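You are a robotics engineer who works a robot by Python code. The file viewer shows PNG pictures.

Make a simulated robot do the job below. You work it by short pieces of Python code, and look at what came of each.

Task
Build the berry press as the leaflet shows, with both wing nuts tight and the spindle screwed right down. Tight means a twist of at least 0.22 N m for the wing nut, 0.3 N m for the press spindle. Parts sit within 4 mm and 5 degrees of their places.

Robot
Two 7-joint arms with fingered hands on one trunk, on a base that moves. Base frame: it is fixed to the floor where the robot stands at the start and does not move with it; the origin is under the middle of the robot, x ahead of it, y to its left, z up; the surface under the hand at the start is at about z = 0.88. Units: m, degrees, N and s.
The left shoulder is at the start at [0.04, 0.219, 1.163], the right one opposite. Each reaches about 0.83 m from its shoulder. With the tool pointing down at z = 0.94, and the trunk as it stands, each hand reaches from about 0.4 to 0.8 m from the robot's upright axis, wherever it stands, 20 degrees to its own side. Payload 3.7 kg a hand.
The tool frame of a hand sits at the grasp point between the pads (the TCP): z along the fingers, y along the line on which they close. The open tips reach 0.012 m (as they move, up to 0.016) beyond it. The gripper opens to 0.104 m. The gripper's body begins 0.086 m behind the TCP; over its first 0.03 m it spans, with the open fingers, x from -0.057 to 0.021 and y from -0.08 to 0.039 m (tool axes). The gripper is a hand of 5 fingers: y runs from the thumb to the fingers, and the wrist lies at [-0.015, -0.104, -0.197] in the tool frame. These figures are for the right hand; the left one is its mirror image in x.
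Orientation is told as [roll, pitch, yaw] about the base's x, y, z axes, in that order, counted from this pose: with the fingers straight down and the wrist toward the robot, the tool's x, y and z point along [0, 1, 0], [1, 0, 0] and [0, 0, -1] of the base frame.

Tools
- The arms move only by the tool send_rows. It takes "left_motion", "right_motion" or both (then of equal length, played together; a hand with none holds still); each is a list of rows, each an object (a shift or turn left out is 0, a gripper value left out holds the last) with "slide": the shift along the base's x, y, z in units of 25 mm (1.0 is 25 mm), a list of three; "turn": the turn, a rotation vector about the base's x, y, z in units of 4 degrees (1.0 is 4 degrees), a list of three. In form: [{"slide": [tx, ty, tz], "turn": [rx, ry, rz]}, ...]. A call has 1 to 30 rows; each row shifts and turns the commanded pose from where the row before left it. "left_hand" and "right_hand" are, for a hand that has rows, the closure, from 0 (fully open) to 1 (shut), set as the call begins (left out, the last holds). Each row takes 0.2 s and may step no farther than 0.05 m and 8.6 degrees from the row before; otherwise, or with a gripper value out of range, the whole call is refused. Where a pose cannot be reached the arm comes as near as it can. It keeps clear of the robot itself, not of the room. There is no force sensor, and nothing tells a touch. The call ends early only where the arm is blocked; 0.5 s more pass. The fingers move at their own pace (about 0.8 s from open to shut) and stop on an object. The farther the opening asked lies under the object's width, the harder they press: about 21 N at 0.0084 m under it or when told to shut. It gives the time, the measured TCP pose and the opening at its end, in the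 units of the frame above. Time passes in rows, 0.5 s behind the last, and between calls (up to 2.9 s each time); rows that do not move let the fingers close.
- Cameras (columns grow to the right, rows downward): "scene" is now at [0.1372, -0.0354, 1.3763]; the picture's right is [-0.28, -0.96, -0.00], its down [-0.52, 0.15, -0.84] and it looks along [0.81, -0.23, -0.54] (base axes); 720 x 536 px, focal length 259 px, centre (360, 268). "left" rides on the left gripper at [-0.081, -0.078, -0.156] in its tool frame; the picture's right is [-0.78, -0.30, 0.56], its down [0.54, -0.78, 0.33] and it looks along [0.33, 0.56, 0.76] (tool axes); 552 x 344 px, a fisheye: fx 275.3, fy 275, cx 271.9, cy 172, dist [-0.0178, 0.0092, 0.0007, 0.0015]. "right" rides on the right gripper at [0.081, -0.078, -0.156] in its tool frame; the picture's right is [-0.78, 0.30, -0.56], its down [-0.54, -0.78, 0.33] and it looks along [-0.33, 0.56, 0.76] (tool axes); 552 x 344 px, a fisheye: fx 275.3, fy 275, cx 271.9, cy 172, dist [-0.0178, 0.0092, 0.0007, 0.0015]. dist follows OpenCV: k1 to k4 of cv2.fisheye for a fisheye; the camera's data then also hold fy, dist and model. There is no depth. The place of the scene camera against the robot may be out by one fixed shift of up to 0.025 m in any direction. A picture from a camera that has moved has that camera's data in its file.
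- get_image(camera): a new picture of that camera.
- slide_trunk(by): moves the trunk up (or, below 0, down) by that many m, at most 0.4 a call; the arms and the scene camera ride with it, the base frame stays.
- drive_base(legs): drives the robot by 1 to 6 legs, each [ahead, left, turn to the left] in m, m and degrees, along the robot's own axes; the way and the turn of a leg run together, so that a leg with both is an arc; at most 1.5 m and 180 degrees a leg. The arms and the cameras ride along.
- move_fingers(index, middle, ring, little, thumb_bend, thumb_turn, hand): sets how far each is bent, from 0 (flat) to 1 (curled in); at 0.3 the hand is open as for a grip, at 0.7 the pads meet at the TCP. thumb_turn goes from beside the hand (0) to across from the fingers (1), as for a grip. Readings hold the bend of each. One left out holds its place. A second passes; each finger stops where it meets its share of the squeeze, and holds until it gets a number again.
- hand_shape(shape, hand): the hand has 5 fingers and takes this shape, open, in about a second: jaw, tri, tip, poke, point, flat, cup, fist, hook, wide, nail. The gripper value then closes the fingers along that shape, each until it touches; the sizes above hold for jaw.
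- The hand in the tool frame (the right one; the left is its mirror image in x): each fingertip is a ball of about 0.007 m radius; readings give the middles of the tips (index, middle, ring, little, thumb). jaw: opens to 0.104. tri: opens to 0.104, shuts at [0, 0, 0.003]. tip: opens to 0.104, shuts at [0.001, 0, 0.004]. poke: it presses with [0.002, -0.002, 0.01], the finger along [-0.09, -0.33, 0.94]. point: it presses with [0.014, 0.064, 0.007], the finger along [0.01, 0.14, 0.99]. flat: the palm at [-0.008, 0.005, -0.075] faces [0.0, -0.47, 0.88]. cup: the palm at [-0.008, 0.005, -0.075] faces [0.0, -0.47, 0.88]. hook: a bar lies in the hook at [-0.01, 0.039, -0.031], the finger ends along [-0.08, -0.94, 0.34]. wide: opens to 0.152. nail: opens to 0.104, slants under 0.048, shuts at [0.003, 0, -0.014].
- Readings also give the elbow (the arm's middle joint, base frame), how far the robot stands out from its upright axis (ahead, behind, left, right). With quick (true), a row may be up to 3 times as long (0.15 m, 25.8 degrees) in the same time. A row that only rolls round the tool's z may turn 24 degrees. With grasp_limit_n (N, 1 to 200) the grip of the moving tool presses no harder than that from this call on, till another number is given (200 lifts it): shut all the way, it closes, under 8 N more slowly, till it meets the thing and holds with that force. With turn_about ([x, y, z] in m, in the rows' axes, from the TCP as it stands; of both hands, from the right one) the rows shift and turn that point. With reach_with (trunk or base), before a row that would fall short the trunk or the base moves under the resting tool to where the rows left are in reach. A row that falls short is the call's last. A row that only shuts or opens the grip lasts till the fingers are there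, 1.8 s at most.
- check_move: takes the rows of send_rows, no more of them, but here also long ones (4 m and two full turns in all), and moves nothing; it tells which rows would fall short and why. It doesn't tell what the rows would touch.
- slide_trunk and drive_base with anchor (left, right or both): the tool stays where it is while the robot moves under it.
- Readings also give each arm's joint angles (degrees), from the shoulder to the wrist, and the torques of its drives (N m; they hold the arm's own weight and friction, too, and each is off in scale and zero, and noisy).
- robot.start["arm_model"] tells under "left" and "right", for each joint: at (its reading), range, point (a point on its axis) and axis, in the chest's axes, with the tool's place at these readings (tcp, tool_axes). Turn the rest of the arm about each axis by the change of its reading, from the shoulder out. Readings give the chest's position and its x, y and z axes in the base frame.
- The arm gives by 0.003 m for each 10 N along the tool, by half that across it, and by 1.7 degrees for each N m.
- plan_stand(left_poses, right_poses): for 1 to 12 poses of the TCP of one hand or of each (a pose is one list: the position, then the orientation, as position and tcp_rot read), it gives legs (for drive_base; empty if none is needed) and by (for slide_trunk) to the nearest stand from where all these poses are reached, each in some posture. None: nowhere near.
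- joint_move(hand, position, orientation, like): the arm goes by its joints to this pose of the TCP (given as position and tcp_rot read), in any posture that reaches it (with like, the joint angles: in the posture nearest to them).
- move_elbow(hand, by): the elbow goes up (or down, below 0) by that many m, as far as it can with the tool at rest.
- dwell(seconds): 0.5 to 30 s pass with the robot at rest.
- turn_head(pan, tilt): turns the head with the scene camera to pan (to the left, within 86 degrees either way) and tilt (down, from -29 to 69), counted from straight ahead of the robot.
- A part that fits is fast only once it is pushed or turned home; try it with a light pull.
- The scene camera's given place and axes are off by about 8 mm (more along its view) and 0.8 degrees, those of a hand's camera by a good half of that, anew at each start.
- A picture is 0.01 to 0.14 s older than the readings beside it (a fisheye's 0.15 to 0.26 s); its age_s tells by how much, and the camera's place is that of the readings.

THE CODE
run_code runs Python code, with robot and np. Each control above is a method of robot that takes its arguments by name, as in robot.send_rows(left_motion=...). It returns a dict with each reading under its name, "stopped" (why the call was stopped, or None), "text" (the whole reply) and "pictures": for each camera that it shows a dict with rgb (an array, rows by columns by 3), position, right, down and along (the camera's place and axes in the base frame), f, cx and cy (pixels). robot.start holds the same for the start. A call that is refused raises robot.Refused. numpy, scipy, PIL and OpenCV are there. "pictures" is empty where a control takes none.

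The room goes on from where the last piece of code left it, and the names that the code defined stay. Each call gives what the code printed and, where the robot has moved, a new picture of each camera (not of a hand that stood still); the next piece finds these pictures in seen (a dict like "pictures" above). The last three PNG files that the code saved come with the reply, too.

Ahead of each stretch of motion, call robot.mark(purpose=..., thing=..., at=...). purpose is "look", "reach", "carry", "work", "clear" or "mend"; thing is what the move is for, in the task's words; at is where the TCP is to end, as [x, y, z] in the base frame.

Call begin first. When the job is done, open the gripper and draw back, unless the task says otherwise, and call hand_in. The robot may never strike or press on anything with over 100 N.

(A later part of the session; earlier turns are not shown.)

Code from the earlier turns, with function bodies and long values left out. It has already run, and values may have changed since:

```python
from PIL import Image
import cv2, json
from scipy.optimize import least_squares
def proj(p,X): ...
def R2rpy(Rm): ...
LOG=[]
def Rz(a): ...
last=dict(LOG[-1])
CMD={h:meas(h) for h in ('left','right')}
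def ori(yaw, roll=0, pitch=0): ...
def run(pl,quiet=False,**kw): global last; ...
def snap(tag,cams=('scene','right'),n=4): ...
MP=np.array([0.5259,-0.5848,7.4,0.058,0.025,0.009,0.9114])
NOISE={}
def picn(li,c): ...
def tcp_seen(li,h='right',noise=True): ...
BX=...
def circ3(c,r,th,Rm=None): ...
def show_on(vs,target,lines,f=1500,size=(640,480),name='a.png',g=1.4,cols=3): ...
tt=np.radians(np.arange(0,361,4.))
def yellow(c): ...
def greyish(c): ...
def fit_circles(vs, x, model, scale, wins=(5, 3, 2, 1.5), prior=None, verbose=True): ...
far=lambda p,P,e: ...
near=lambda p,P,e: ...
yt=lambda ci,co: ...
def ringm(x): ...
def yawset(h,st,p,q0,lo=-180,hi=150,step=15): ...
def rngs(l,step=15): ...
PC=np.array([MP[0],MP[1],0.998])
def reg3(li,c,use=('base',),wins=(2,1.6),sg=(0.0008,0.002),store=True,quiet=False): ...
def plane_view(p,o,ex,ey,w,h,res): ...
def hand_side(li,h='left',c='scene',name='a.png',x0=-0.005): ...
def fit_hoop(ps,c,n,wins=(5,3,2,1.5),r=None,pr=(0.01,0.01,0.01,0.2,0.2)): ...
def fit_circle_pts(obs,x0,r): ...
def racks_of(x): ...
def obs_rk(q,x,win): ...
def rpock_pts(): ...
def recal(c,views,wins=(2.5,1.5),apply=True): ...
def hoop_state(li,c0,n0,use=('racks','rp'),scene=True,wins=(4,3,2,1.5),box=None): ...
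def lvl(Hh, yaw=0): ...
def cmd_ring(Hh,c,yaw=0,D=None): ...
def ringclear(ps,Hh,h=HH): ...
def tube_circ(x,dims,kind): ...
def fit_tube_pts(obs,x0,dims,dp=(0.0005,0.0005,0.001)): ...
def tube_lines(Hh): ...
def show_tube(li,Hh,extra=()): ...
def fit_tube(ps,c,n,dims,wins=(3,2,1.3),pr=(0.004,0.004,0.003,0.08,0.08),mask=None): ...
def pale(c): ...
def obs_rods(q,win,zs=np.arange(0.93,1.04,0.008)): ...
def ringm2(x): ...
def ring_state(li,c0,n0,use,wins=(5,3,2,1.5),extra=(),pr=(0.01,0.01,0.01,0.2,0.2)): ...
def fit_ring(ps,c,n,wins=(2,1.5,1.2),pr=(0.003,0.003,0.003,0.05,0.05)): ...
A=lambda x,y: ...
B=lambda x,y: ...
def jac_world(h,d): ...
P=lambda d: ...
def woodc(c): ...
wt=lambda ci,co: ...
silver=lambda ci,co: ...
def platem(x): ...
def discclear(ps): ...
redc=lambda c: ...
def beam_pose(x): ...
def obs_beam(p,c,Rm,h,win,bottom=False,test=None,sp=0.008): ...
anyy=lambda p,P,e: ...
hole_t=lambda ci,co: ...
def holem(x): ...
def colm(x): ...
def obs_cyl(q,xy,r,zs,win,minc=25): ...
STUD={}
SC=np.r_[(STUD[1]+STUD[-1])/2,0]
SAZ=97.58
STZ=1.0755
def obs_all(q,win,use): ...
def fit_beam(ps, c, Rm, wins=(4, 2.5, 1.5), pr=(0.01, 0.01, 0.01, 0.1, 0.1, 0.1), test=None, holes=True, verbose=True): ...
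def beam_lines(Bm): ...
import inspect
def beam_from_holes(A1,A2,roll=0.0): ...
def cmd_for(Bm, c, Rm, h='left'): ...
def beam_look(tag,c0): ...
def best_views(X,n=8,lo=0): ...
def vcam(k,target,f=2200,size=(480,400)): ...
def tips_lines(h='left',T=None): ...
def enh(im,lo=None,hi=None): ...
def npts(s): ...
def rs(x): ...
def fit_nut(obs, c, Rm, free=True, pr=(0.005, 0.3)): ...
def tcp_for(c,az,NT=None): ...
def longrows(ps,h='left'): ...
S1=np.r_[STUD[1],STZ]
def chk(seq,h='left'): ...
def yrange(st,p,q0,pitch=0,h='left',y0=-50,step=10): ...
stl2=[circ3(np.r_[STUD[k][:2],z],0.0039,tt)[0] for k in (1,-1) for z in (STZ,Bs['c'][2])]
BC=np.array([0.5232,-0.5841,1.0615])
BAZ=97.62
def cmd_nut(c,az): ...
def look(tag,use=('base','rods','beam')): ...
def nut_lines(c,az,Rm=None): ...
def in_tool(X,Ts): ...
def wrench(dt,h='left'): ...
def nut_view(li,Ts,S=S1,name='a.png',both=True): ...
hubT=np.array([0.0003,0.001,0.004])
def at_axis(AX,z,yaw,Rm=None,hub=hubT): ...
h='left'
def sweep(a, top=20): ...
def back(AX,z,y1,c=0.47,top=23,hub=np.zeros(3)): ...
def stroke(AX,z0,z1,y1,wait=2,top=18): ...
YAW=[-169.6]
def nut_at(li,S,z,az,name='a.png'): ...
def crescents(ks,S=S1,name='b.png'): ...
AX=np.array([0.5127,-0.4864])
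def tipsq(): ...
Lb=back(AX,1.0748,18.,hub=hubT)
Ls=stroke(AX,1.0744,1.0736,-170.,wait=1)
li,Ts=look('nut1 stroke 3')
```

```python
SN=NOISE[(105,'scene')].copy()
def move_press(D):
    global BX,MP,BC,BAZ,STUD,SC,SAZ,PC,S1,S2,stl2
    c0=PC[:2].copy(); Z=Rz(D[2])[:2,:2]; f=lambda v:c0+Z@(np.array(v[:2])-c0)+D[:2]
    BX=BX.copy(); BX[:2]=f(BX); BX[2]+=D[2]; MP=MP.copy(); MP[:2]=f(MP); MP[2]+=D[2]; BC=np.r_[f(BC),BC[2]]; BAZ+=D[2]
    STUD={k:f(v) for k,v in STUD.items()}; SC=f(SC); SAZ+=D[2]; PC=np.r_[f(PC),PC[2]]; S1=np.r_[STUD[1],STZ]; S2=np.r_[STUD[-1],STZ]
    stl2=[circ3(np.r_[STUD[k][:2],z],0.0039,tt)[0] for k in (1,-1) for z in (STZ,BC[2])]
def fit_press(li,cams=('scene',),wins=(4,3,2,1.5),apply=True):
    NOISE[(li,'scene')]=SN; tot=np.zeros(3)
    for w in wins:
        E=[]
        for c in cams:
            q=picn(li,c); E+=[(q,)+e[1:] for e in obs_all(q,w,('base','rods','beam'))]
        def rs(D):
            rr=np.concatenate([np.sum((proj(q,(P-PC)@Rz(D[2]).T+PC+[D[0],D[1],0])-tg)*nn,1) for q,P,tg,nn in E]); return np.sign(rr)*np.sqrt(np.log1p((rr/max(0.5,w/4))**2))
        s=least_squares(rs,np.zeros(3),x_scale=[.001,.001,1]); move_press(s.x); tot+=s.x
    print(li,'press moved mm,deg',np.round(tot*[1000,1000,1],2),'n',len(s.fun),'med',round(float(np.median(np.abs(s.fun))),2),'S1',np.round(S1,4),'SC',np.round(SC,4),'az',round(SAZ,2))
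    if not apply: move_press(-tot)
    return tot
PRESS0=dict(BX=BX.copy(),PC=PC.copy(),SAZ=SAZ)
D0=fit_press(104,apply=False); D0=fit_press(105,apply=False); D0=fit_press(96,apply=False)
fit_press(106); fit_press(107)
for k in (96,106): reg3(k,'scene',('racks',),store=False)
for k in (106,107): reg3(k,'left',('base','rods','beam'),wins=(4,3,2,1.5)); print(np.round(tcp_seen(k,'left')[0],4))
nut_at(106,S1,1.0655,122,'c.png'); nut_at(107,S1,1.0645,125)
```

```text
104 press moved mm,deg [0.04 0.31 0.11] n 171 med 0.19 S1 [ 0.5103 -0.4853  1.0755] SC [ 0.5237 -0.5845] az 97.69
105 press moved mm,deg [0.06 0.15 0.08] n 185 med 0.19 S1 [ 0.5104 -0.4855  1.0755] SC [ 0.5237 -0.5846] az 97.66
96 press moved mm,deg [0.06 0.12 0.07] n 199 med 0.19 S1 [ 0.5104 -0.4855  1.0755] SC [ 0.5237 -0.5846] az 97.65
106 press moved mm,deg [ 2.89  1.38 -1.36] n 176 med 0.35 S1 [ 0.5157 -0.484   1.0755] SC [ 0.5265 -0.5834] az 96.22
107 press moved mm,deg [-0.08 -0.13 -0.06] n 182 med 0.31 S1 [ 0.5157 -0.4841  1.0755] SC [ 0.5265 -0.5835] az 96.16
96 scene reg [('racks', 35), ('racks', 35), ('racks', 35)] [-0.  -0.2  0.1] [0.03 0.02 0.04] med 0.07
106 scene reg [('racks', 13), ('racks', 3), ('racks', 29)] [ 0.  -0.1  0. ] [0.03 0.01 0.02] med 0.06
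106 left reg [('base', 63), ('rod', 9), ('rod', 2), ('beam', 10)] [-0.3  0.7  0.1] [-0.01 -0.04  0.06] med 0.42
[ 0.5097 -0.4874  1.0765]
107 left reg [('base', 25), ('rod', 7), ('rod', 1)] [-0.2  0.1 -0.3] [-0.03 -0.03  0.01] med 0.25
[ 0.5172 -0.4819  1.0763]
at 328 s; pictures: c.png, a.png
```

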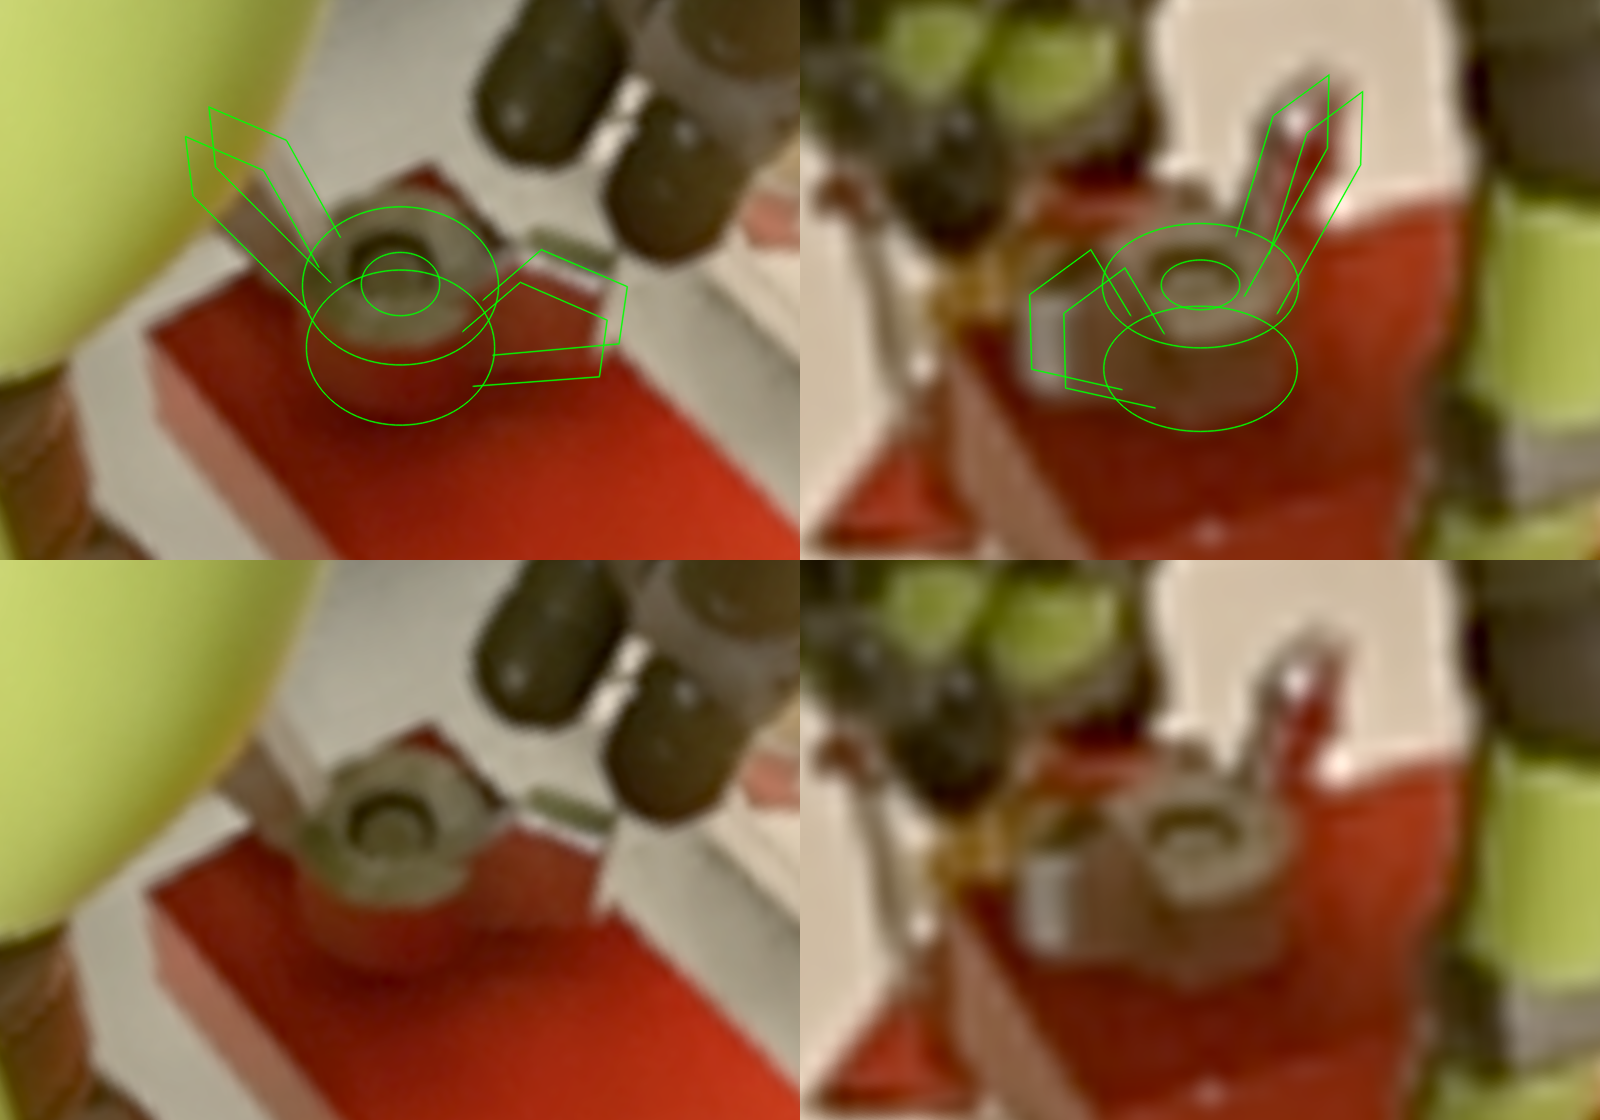

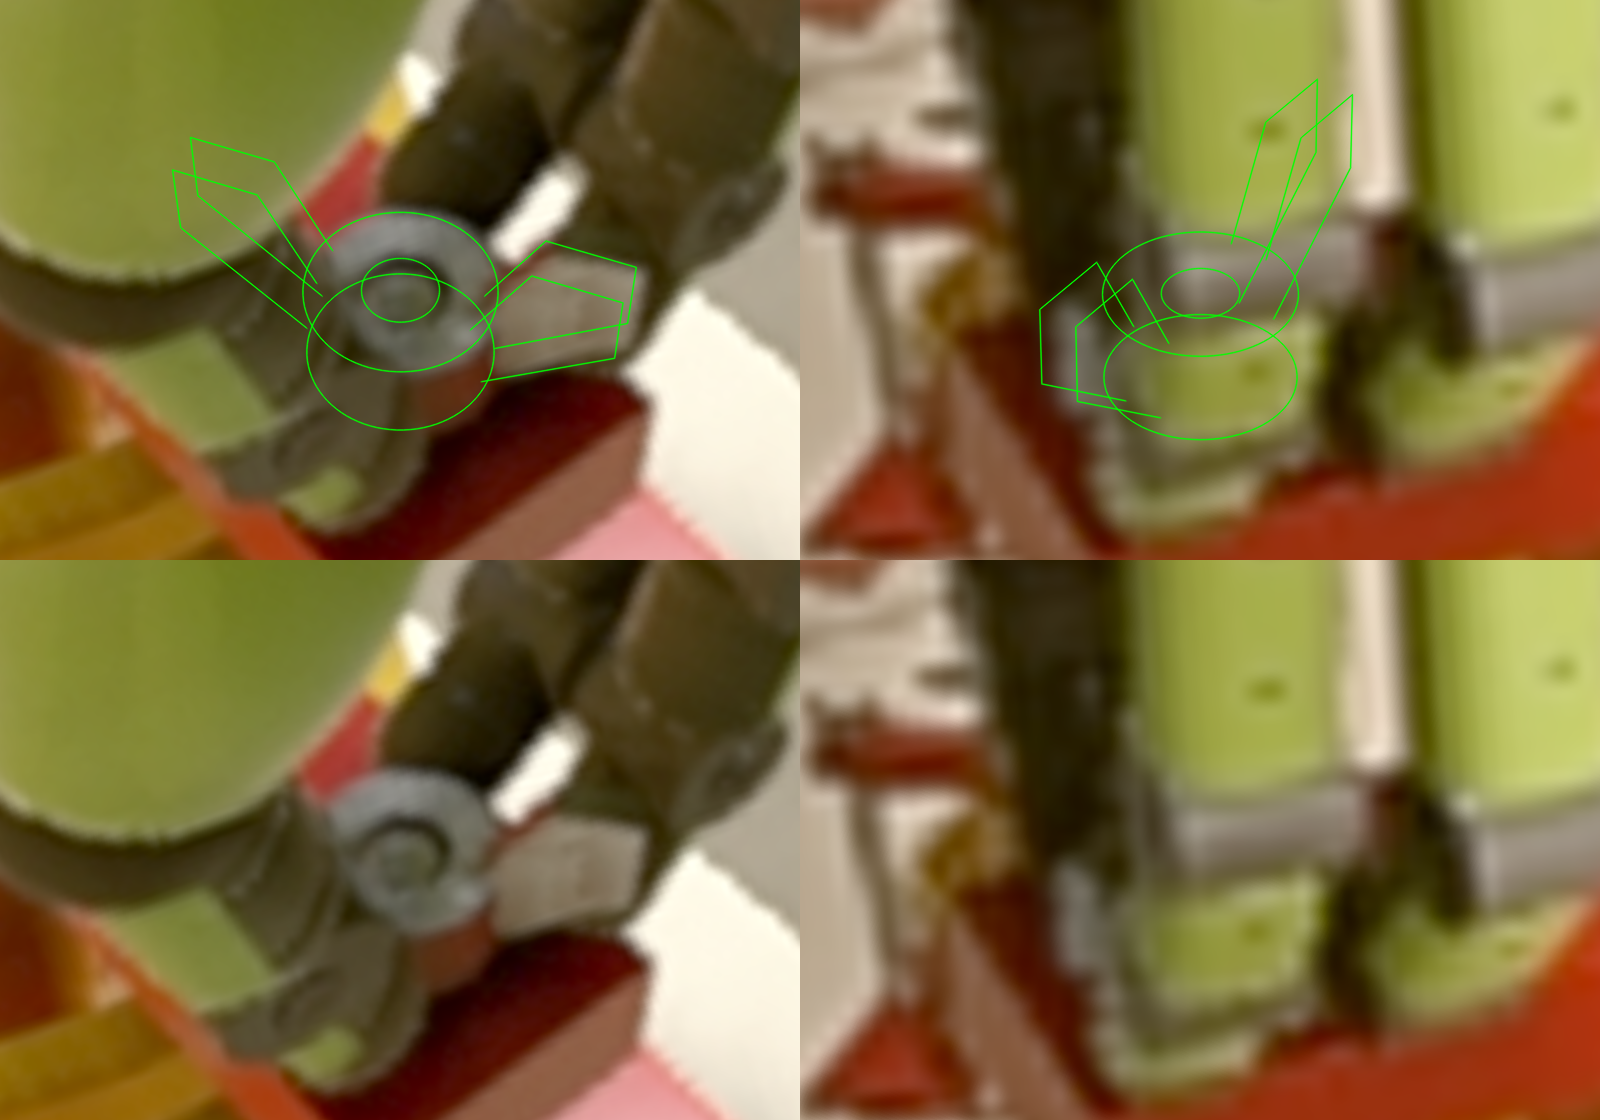

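```python
h='left'
move_press(np.array([0.0001,0.0006,0.0]))
print(S1)
BIAS=np.array([-0.0020,0.0003,0.0015])
AX=S1[:2]-BIAS[:2]
TH_=np.array([0.0008,-0.041,0.003])
def thumb_at(AX,r,a,z,yaw,th=None):
    th=TH_ if th is None else th; Rm=ori(yaw); P=np.r_[AX+r*np.array([np.cos(np.radians(a)),np.sin(np.radians(a))]),0]-Rm@th; P[2]=z; return P,Rm
y0=YAW[0]; A=sweep(8-y0,18)
L=[at_axis(AX+[-0.0005,-0.0008],1.0745,y0,hub=np.zeros(3)),at_axis(AX,1.079,y0,hub=np.zeros(3))]+[at_axis(AX,1.0835,y0+a,hub=np.zeros(3)) for a in A]
print(len(L),chk(L))
robot.mark(purpose='work',thing='wing nut',at=L[-1][0].tolist())
run({h:L},left_hand=0.35); YAW[0]=8.; tipsq()
def look(tag,use=('base','rods','beam')):
    d=snap(tag,('scene','left')); li=len(LOG)-1; NOISE[(li,'scene')]=SN
    D=fit_press(li,wins=(3,2,1.5),apply=False)
    if np.abs(D*[1000,1000,2]).max()>1.2: print('PRESS HAS MOVED'); fit_press(li)
    try: reg3(li,'left',use,wins=(4,3,2,1.5))
    except Exception as e: print(e)
    Ts=tcp_seen(li,'left'); print('seen',np.round(Ts[0],4),'seen-cmd',np.round((Ts[0]-CMD['left'][0])*1000,1),np.round(R2rpy(Ts[1]),1))
    return li,Ts
li,Ts=look('nut1 back 3'); nut_at(li,S1,1.0655,127); crescents((102,104,106,li))
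```

```text
[ 0.5158 -0.4835  1.0755]
14 ['every row is in reach']
left t 331.8 at [ 0.5153 -0.4846  1.0826] rot [0.2, -0.2, 8.0] meas-cmd mm [-2.5 -0.8 -0.9] deg [ 0.2 -0.2  0. ] open 0.0685 q [ 134   26 -119  112   91  -88  118]
tips [[-0.0082, 0.041, 0.0052], [0.0093, 0.0414, 0.0035], [0.0002, -0.0414, 0.0032]] tq [12.62, -0.79, 5.21, -3.35, -0.51, -0.19, -0.04]
LOG 108 nut1 back 3
108 press moved mm,deg [-0.09 -0.31  0.05] n 180 med 0.4 S1 [ 0.5156 -0.4838  1.0755] SC [ 0.5265 -0.5832] az 96.21
108 left reg [('base', 58), ('rod', 8), ('rod', 11), ('beam', 55)] [ 0.8  1.4 -1.1] [0.05 0.08 0.24] med 0.26
seen [ 0.5145 -0.4846  1.0847] seen-cmd [-3.3 -0.8  1.2] [ 0.3 -0.1  7.9]
at 332 s; pictures: scene, left, a.png, b.png
```

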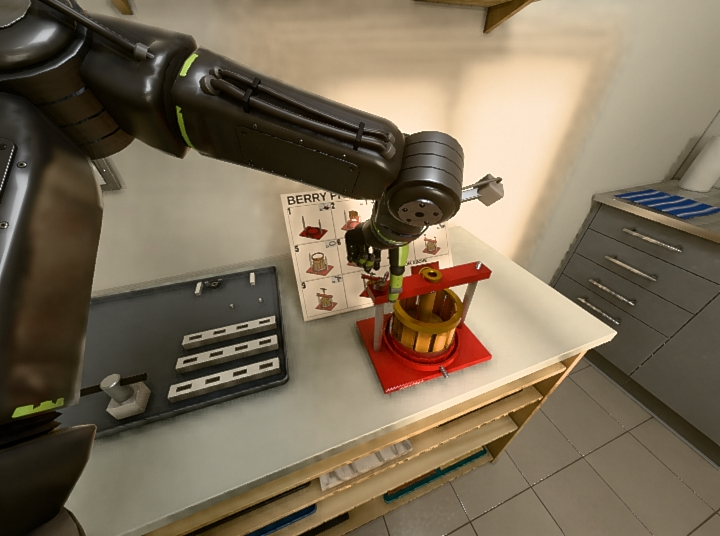

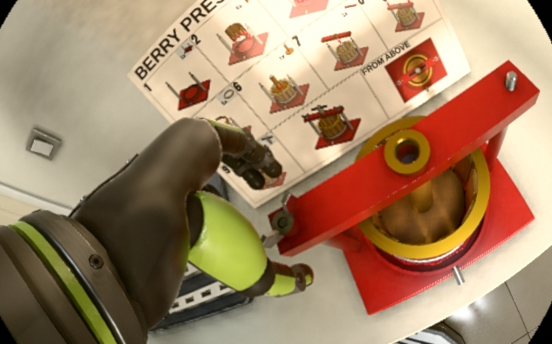

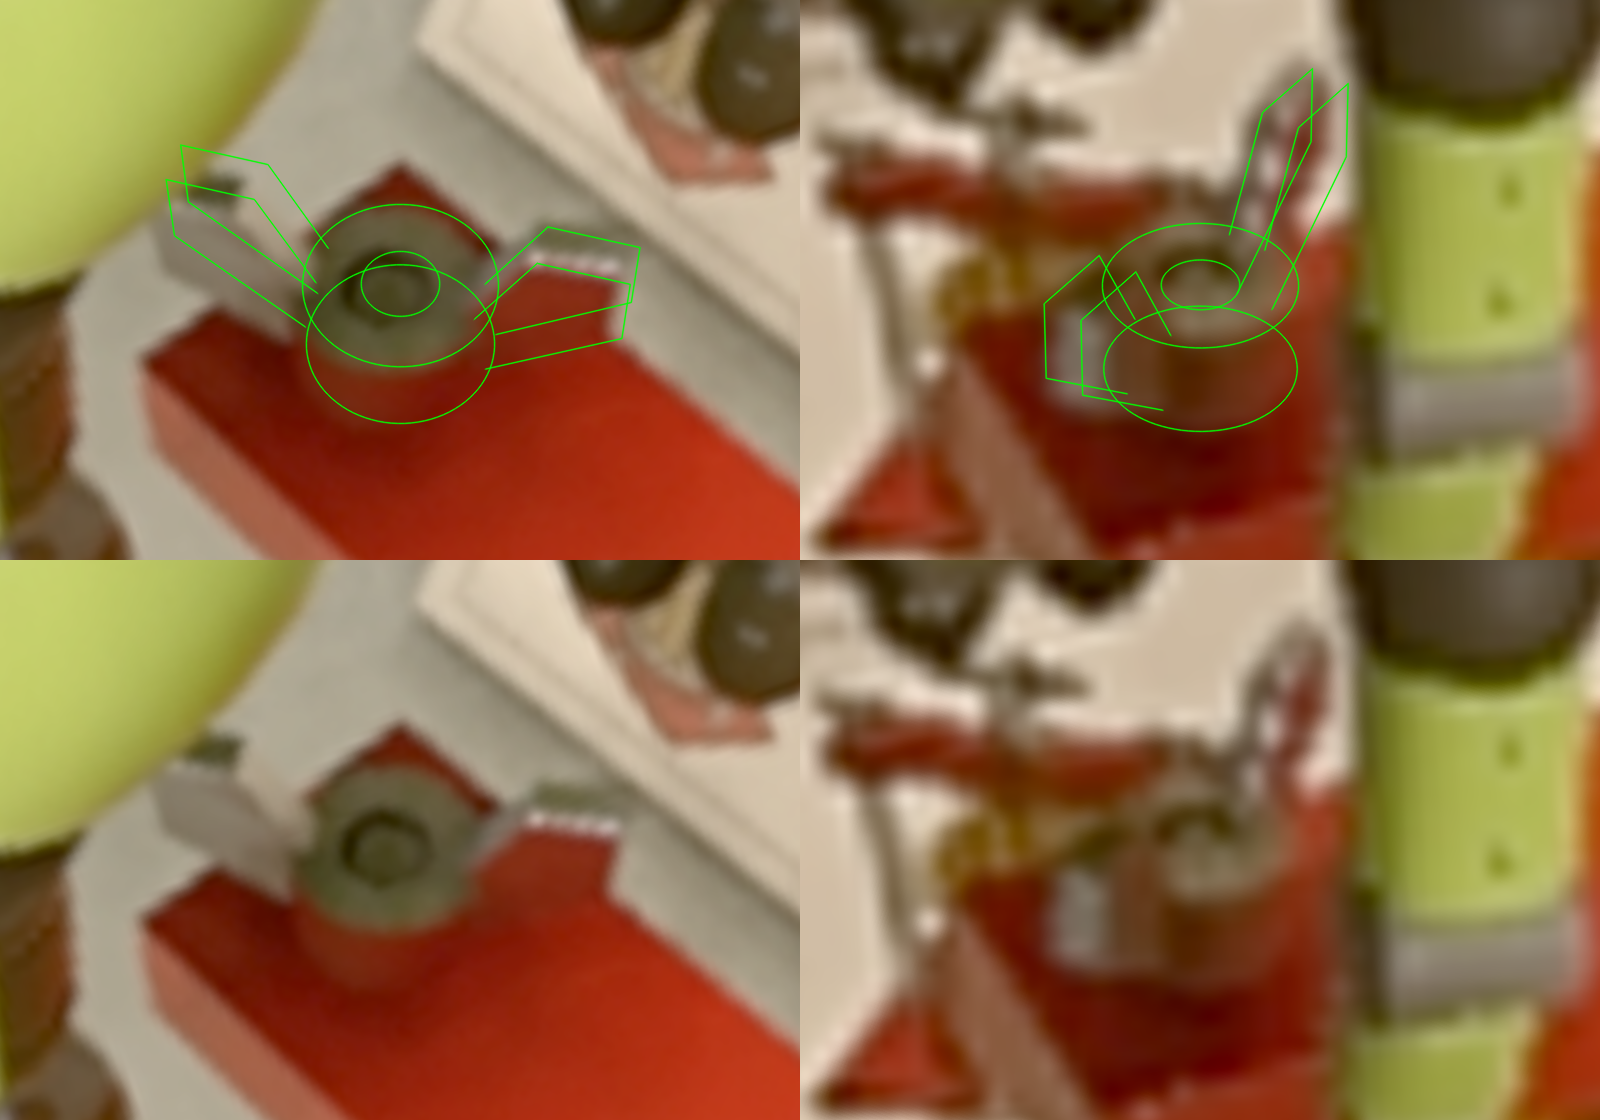

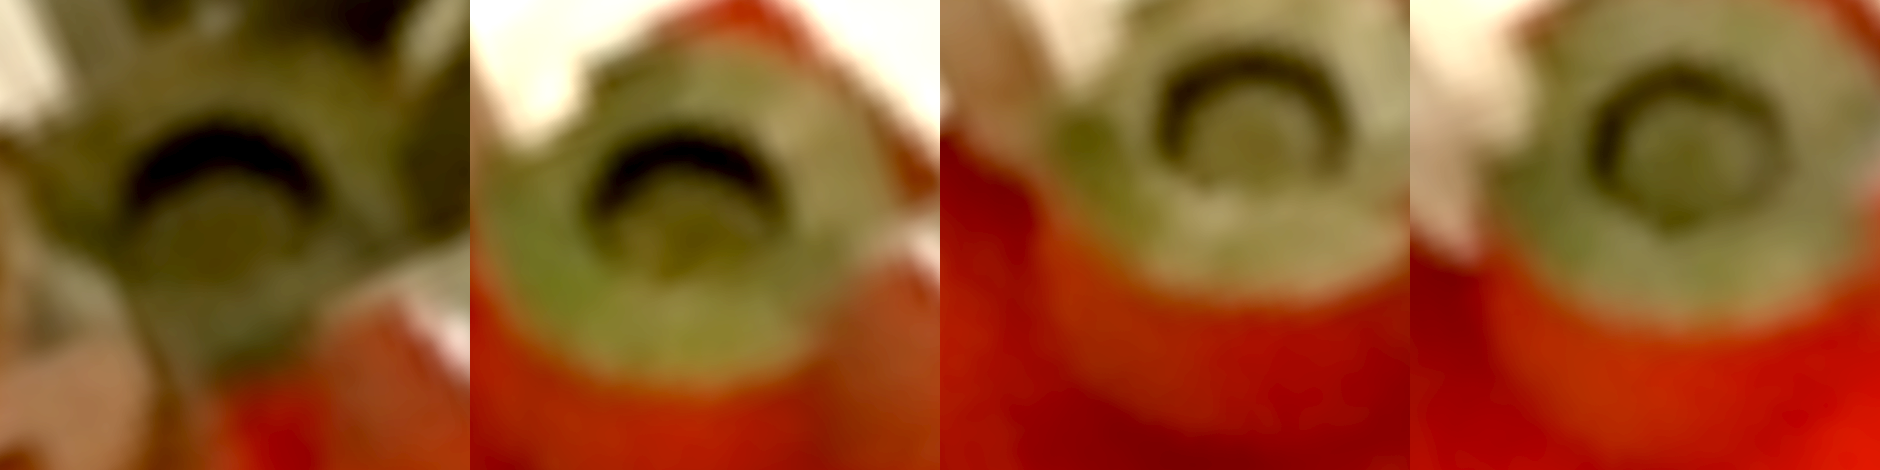

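```python
AX=np.array([0.5182,-0.4828]); TH_=np.array([0.0002,-0.0414,0.003])
def crank(AX,a0,da,z0,z1,yaw,r=0.0195,step=30,lead=True,th=None):
    L=[]
    if lead: L+=[thumb_at(AX,r+0.012,a0+8,z0+0.0007,yaw,th),thumb_at(AX,r+0.002,a0,z0,yaw,th)]
    n=int(np.ceil(abs(da)/step))+1; w=np.ones(n); w[0]=0.6 if lead else 0.4; w[-1]=0.4; A=np.cumsum(w)/w.sum()*da
    return L+[thumb_at(AX,r,a0+a,z0+(z1-z0)*a/da,yaw,th) for a in A]
L=crank(AX,190,-360,1.0818,1.0805,8.); print(len(L),chk(L))
robot.mark(purpose='work',thing='wing nut',at=L[-1][0].tolist())
run({h:L}); tipsq()
li,Ts=look('nut1 crank 1'); nut_at(li,S1,1.0640,161); crescents((106,108,li))
```

```text
15 ['every row is in reach']
left t 335.2 at [ 0.5388 -0.4829  1.0803] rot [0.2, -0.2, 7.9] meas-cmd mm [-1.2 -2.3 -0.2] deg [ 0.2 -0.2 -0.1] open 0.0709 q [ 133   28 -120  110   89  -87  114]
tips [[-0.0082, 0.041, 0.0052], [0.0093, 0.0414, 0.0035], [-0.0019, -0.0458, 0.0031]] tq [12.61, -1.4, 4.95, -2.94, -0.24, -0.57, -0.15]
LOG 109 nut1 crank 1
109 press moved mm,deg [-0.12 -0.47  0.04] n 183 med 0.36 S1 [ 0.5156 -0.484   1.0755] SC [ 0.5264 -0.5834] az 96.2
109 left reg [('base', 98), ('rod', 7), ('rod', 8), ('beam', 34)] [-0.3  0.6 -0.6] [ 0.06 -0.04 -0.05] med 0.19
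seen [ 0.5381 -0.4813  1.0819] seen-cmd [-1.9 -0.7  1.4] [ 0.2 -0.2  7.9]
at 336 s; pictures: scene, left, a.png, b.png
```

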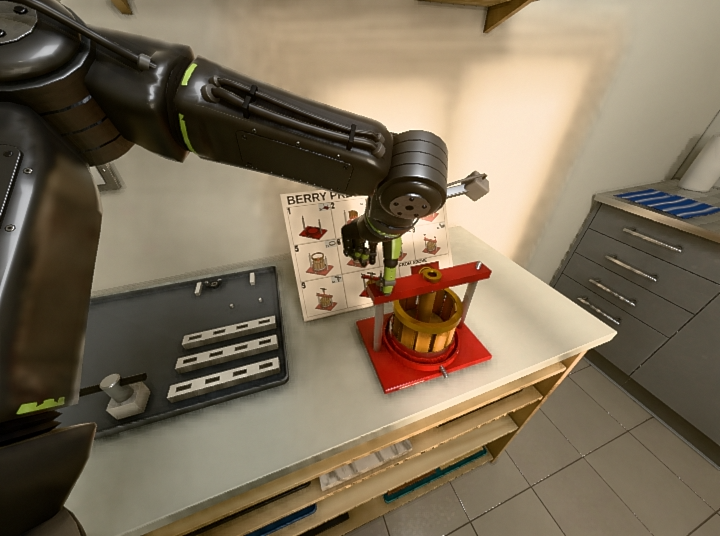

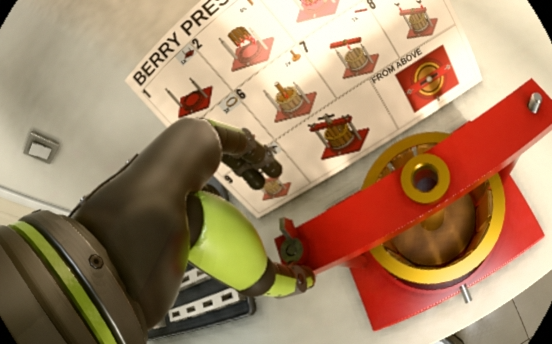

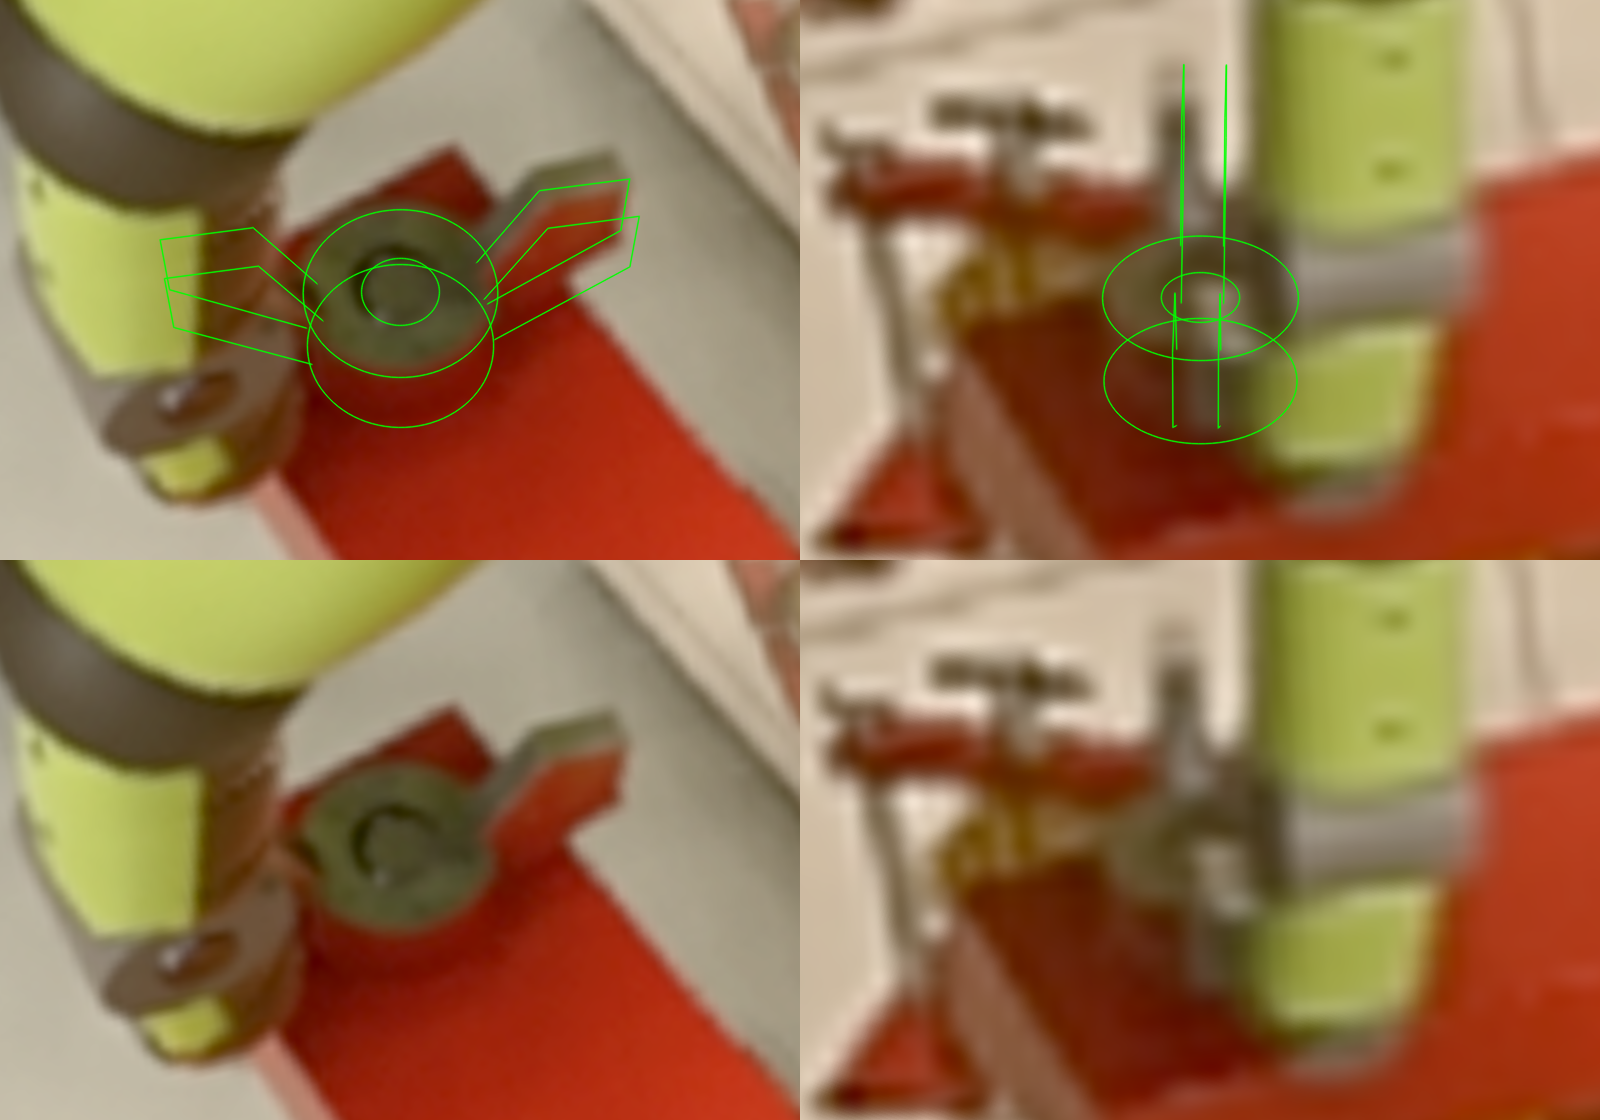

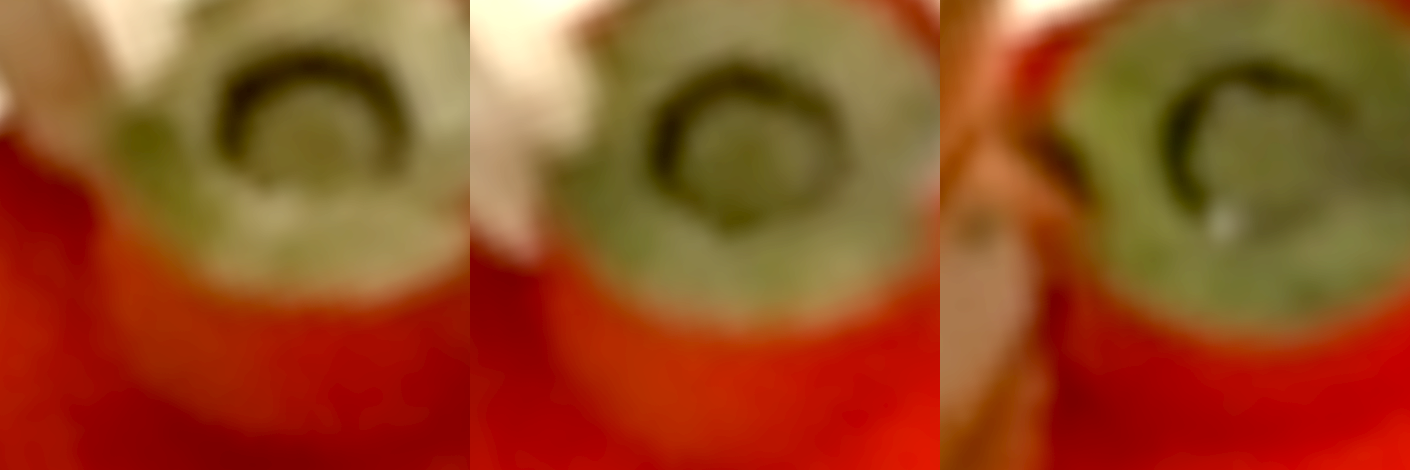

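```python
AX=np.array([0.5178,-0.4828])
L=crank(AX,190,-360,1.0800,1.0790,8.,r=0.0168,lead=False); print(len(L),chk(L))
run({h:L}); tipsq()
li,Ts=look('nut1 crank 2'); nut_at(li,S1,1.0635,165); crescents((106,108,109,li))
```

```text
13 ['every row is in reach']
left t 338.8 at [ 0.5408 -0.4815  1.0783] rot [0.2, -0.2, 7.9] meas-cmd mm [-1.5 -1.3 -0.7] deg [ 0.2 -0.2 -0.1] open 0.0709 q [ 133   28 -120  110   89  -87  114]
tips [[-0.0082, 0.041, 0.0052], [0.0093, 0.0414, 0.0035], [-0.0019, -0.0458, 0.0031]] tq [12.98, -0.07, 5.58, -2.46, -0.21, -0.49, -0.12]
LOG 110 nut1 crank 2
110 press moved mm,deg [-0.09 -0.51  0.07] n 185 med 0.35 S1 [ 0.5156 -0.484   1.0755] SC [ 0.5265 -0.5834] az 96.23
110 left reg [('base', 96), ('rod', 5), ('rod', 8), ('beam', 33)] [-0.6  0.8 -0.5] [ 0.03 -0.06 -0.  ] med 0.18
seen [ 0.5399 -0.4808  1.08  ] seen-cmd [-2.4 -0.6  1. ] [ 0.3 -0.2  8. ]
at 339 s; pictures: scene, a.png, b.png
```

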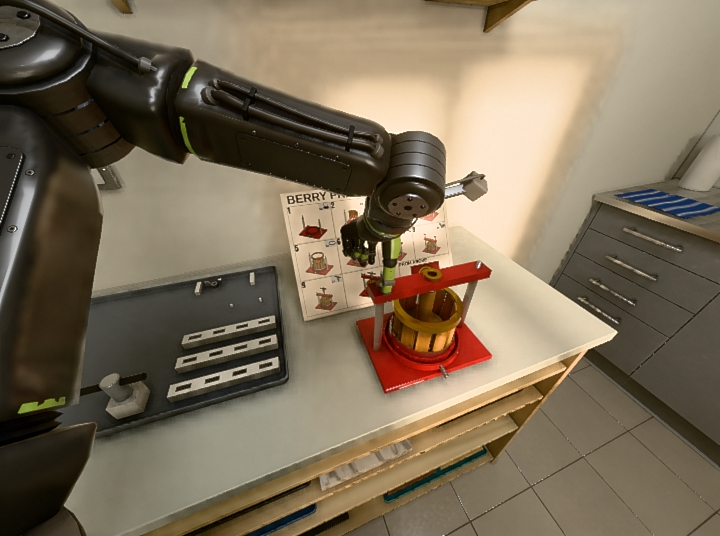

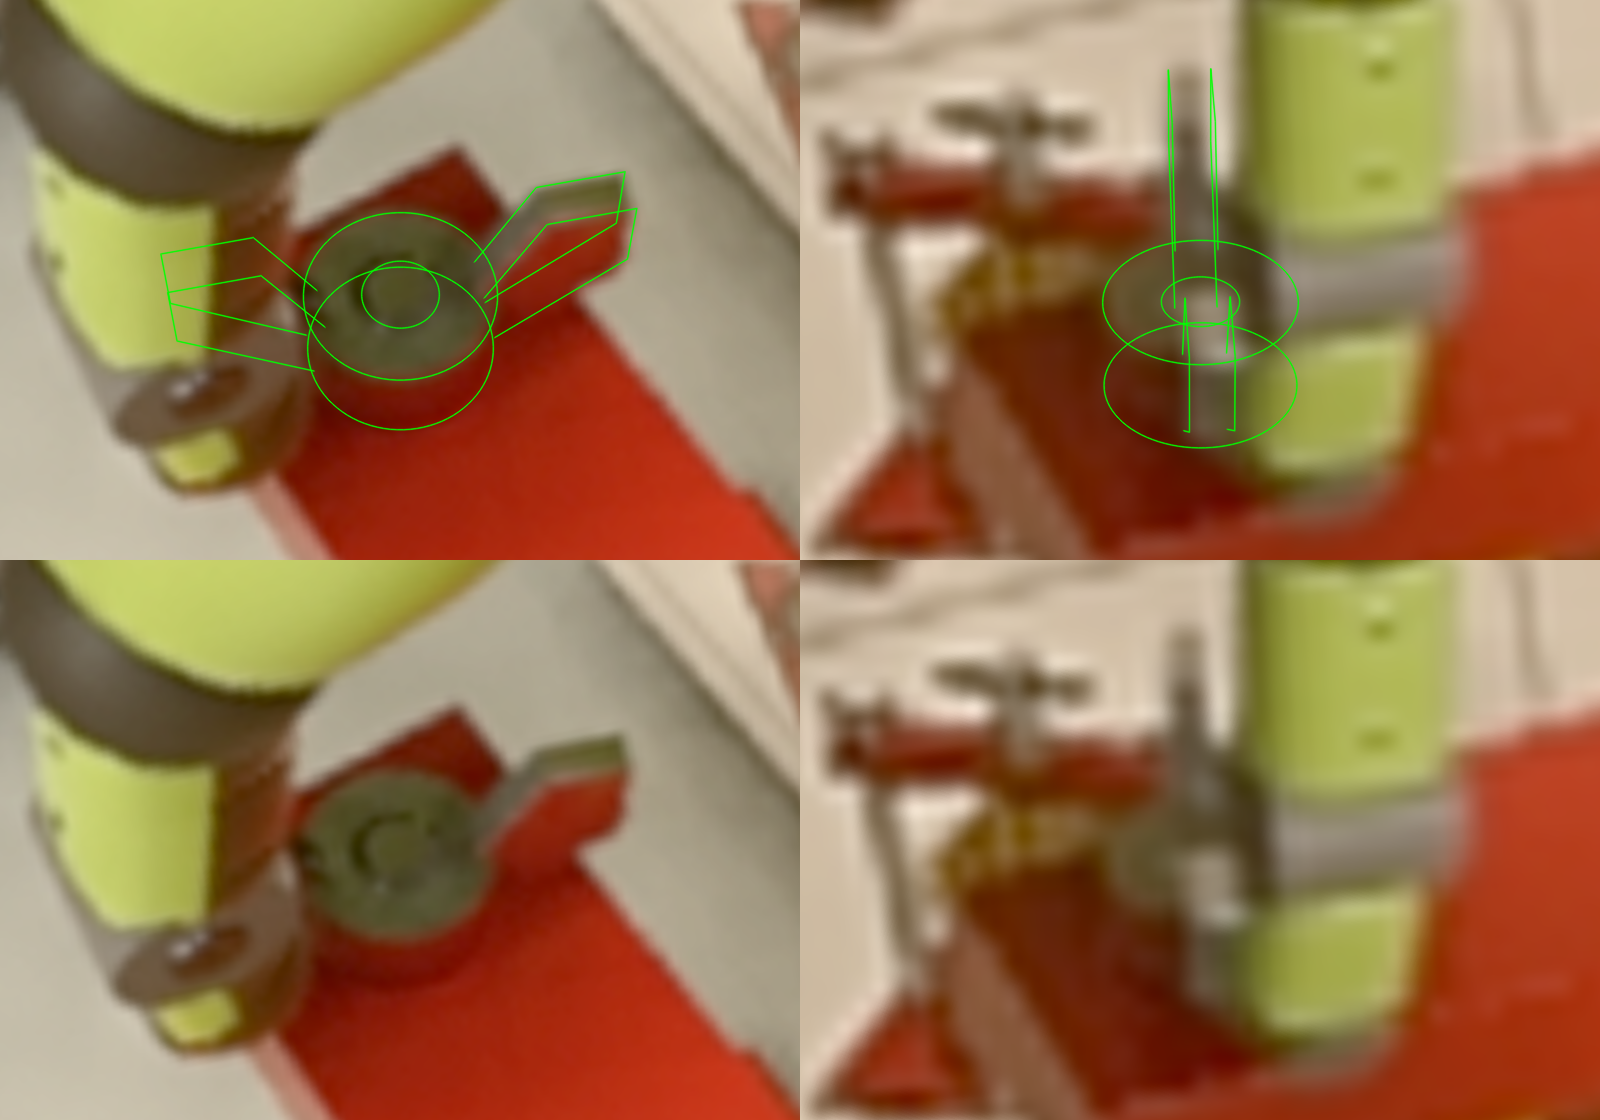

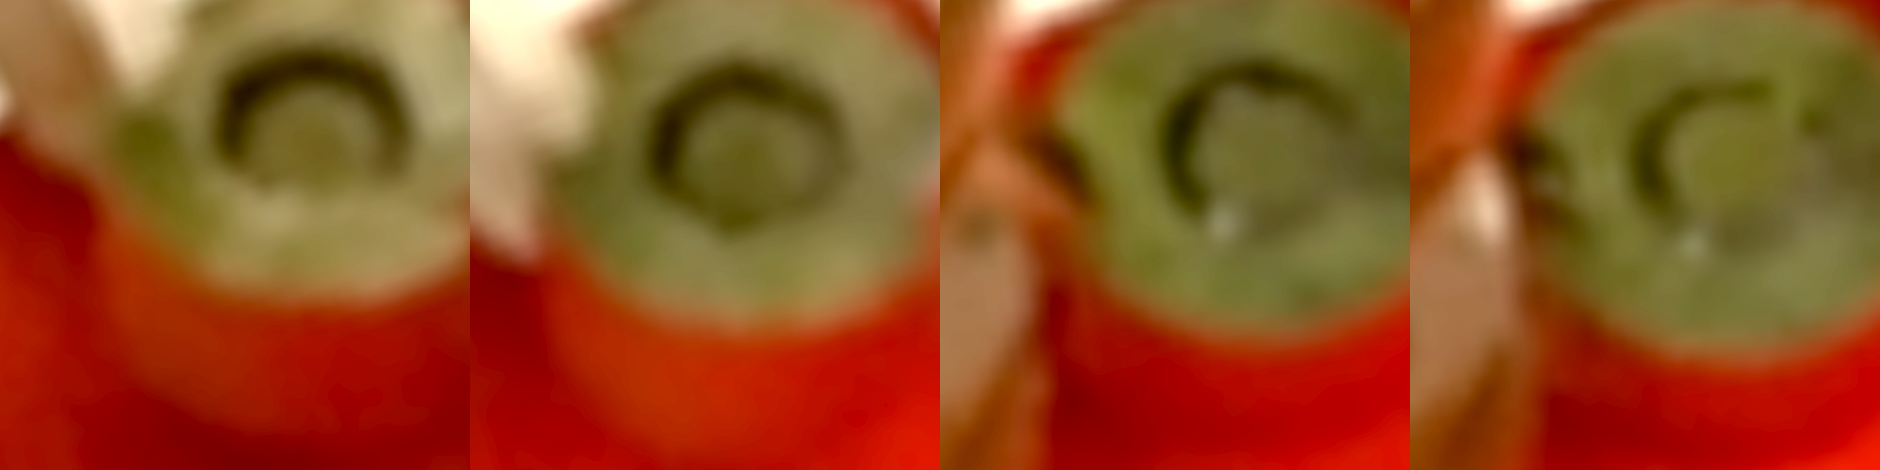

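```python
def rectify(k,c,Z,half=0.014,n=420,cam='left'):
    p=picn(k,cam); g=np.linspace(-half,half,n); d=np.r_[c[:2],Z]-p['position']; d[2]=0; d/=np.linalg.norm(d); e=np.array([d[1],-d[0],0])
    P=np.r_[c[:2],Z]+g[None,:,None]*e-g[:,None,None]*d; uv=proj(p,P.reshape(-1,3)).reshape(n,n,2).astype(np.float32)
    dd=np.r_[c[:2],Z]-p['position']
    return cv2.remap(p['rgb'],uv[...,0],uv[...,1],cv2.INTER_CUBIC),np.degrees(np.arcsin(-dd[2]/np.linalg.norm(dd)))
Sold=np.array([0.5105,-0.4856]); ims=[]
for k in (102,104,106,108,109,110):
    im,el=rectify(k,Sold if k<106 else S1,1.0755); print(k,round(el,1)); im=enh(im,5,130).copy()
    for t in range(0,420,30): cv2.line(im,(0,t),(8,t),(0,255,255),1)
    ims.append(im)
Image.fromarray(np.vstack([np.hstack(ims[:3]),np.hstack(ims[3:])])).resize((1890,1260),Image.BICUBIC).save('a.png')
```

```text
102 57.8
104 54.5
106 53.6
108 55.9
109 59.2
110 59.3
at 339 s; pictures: a.png
```

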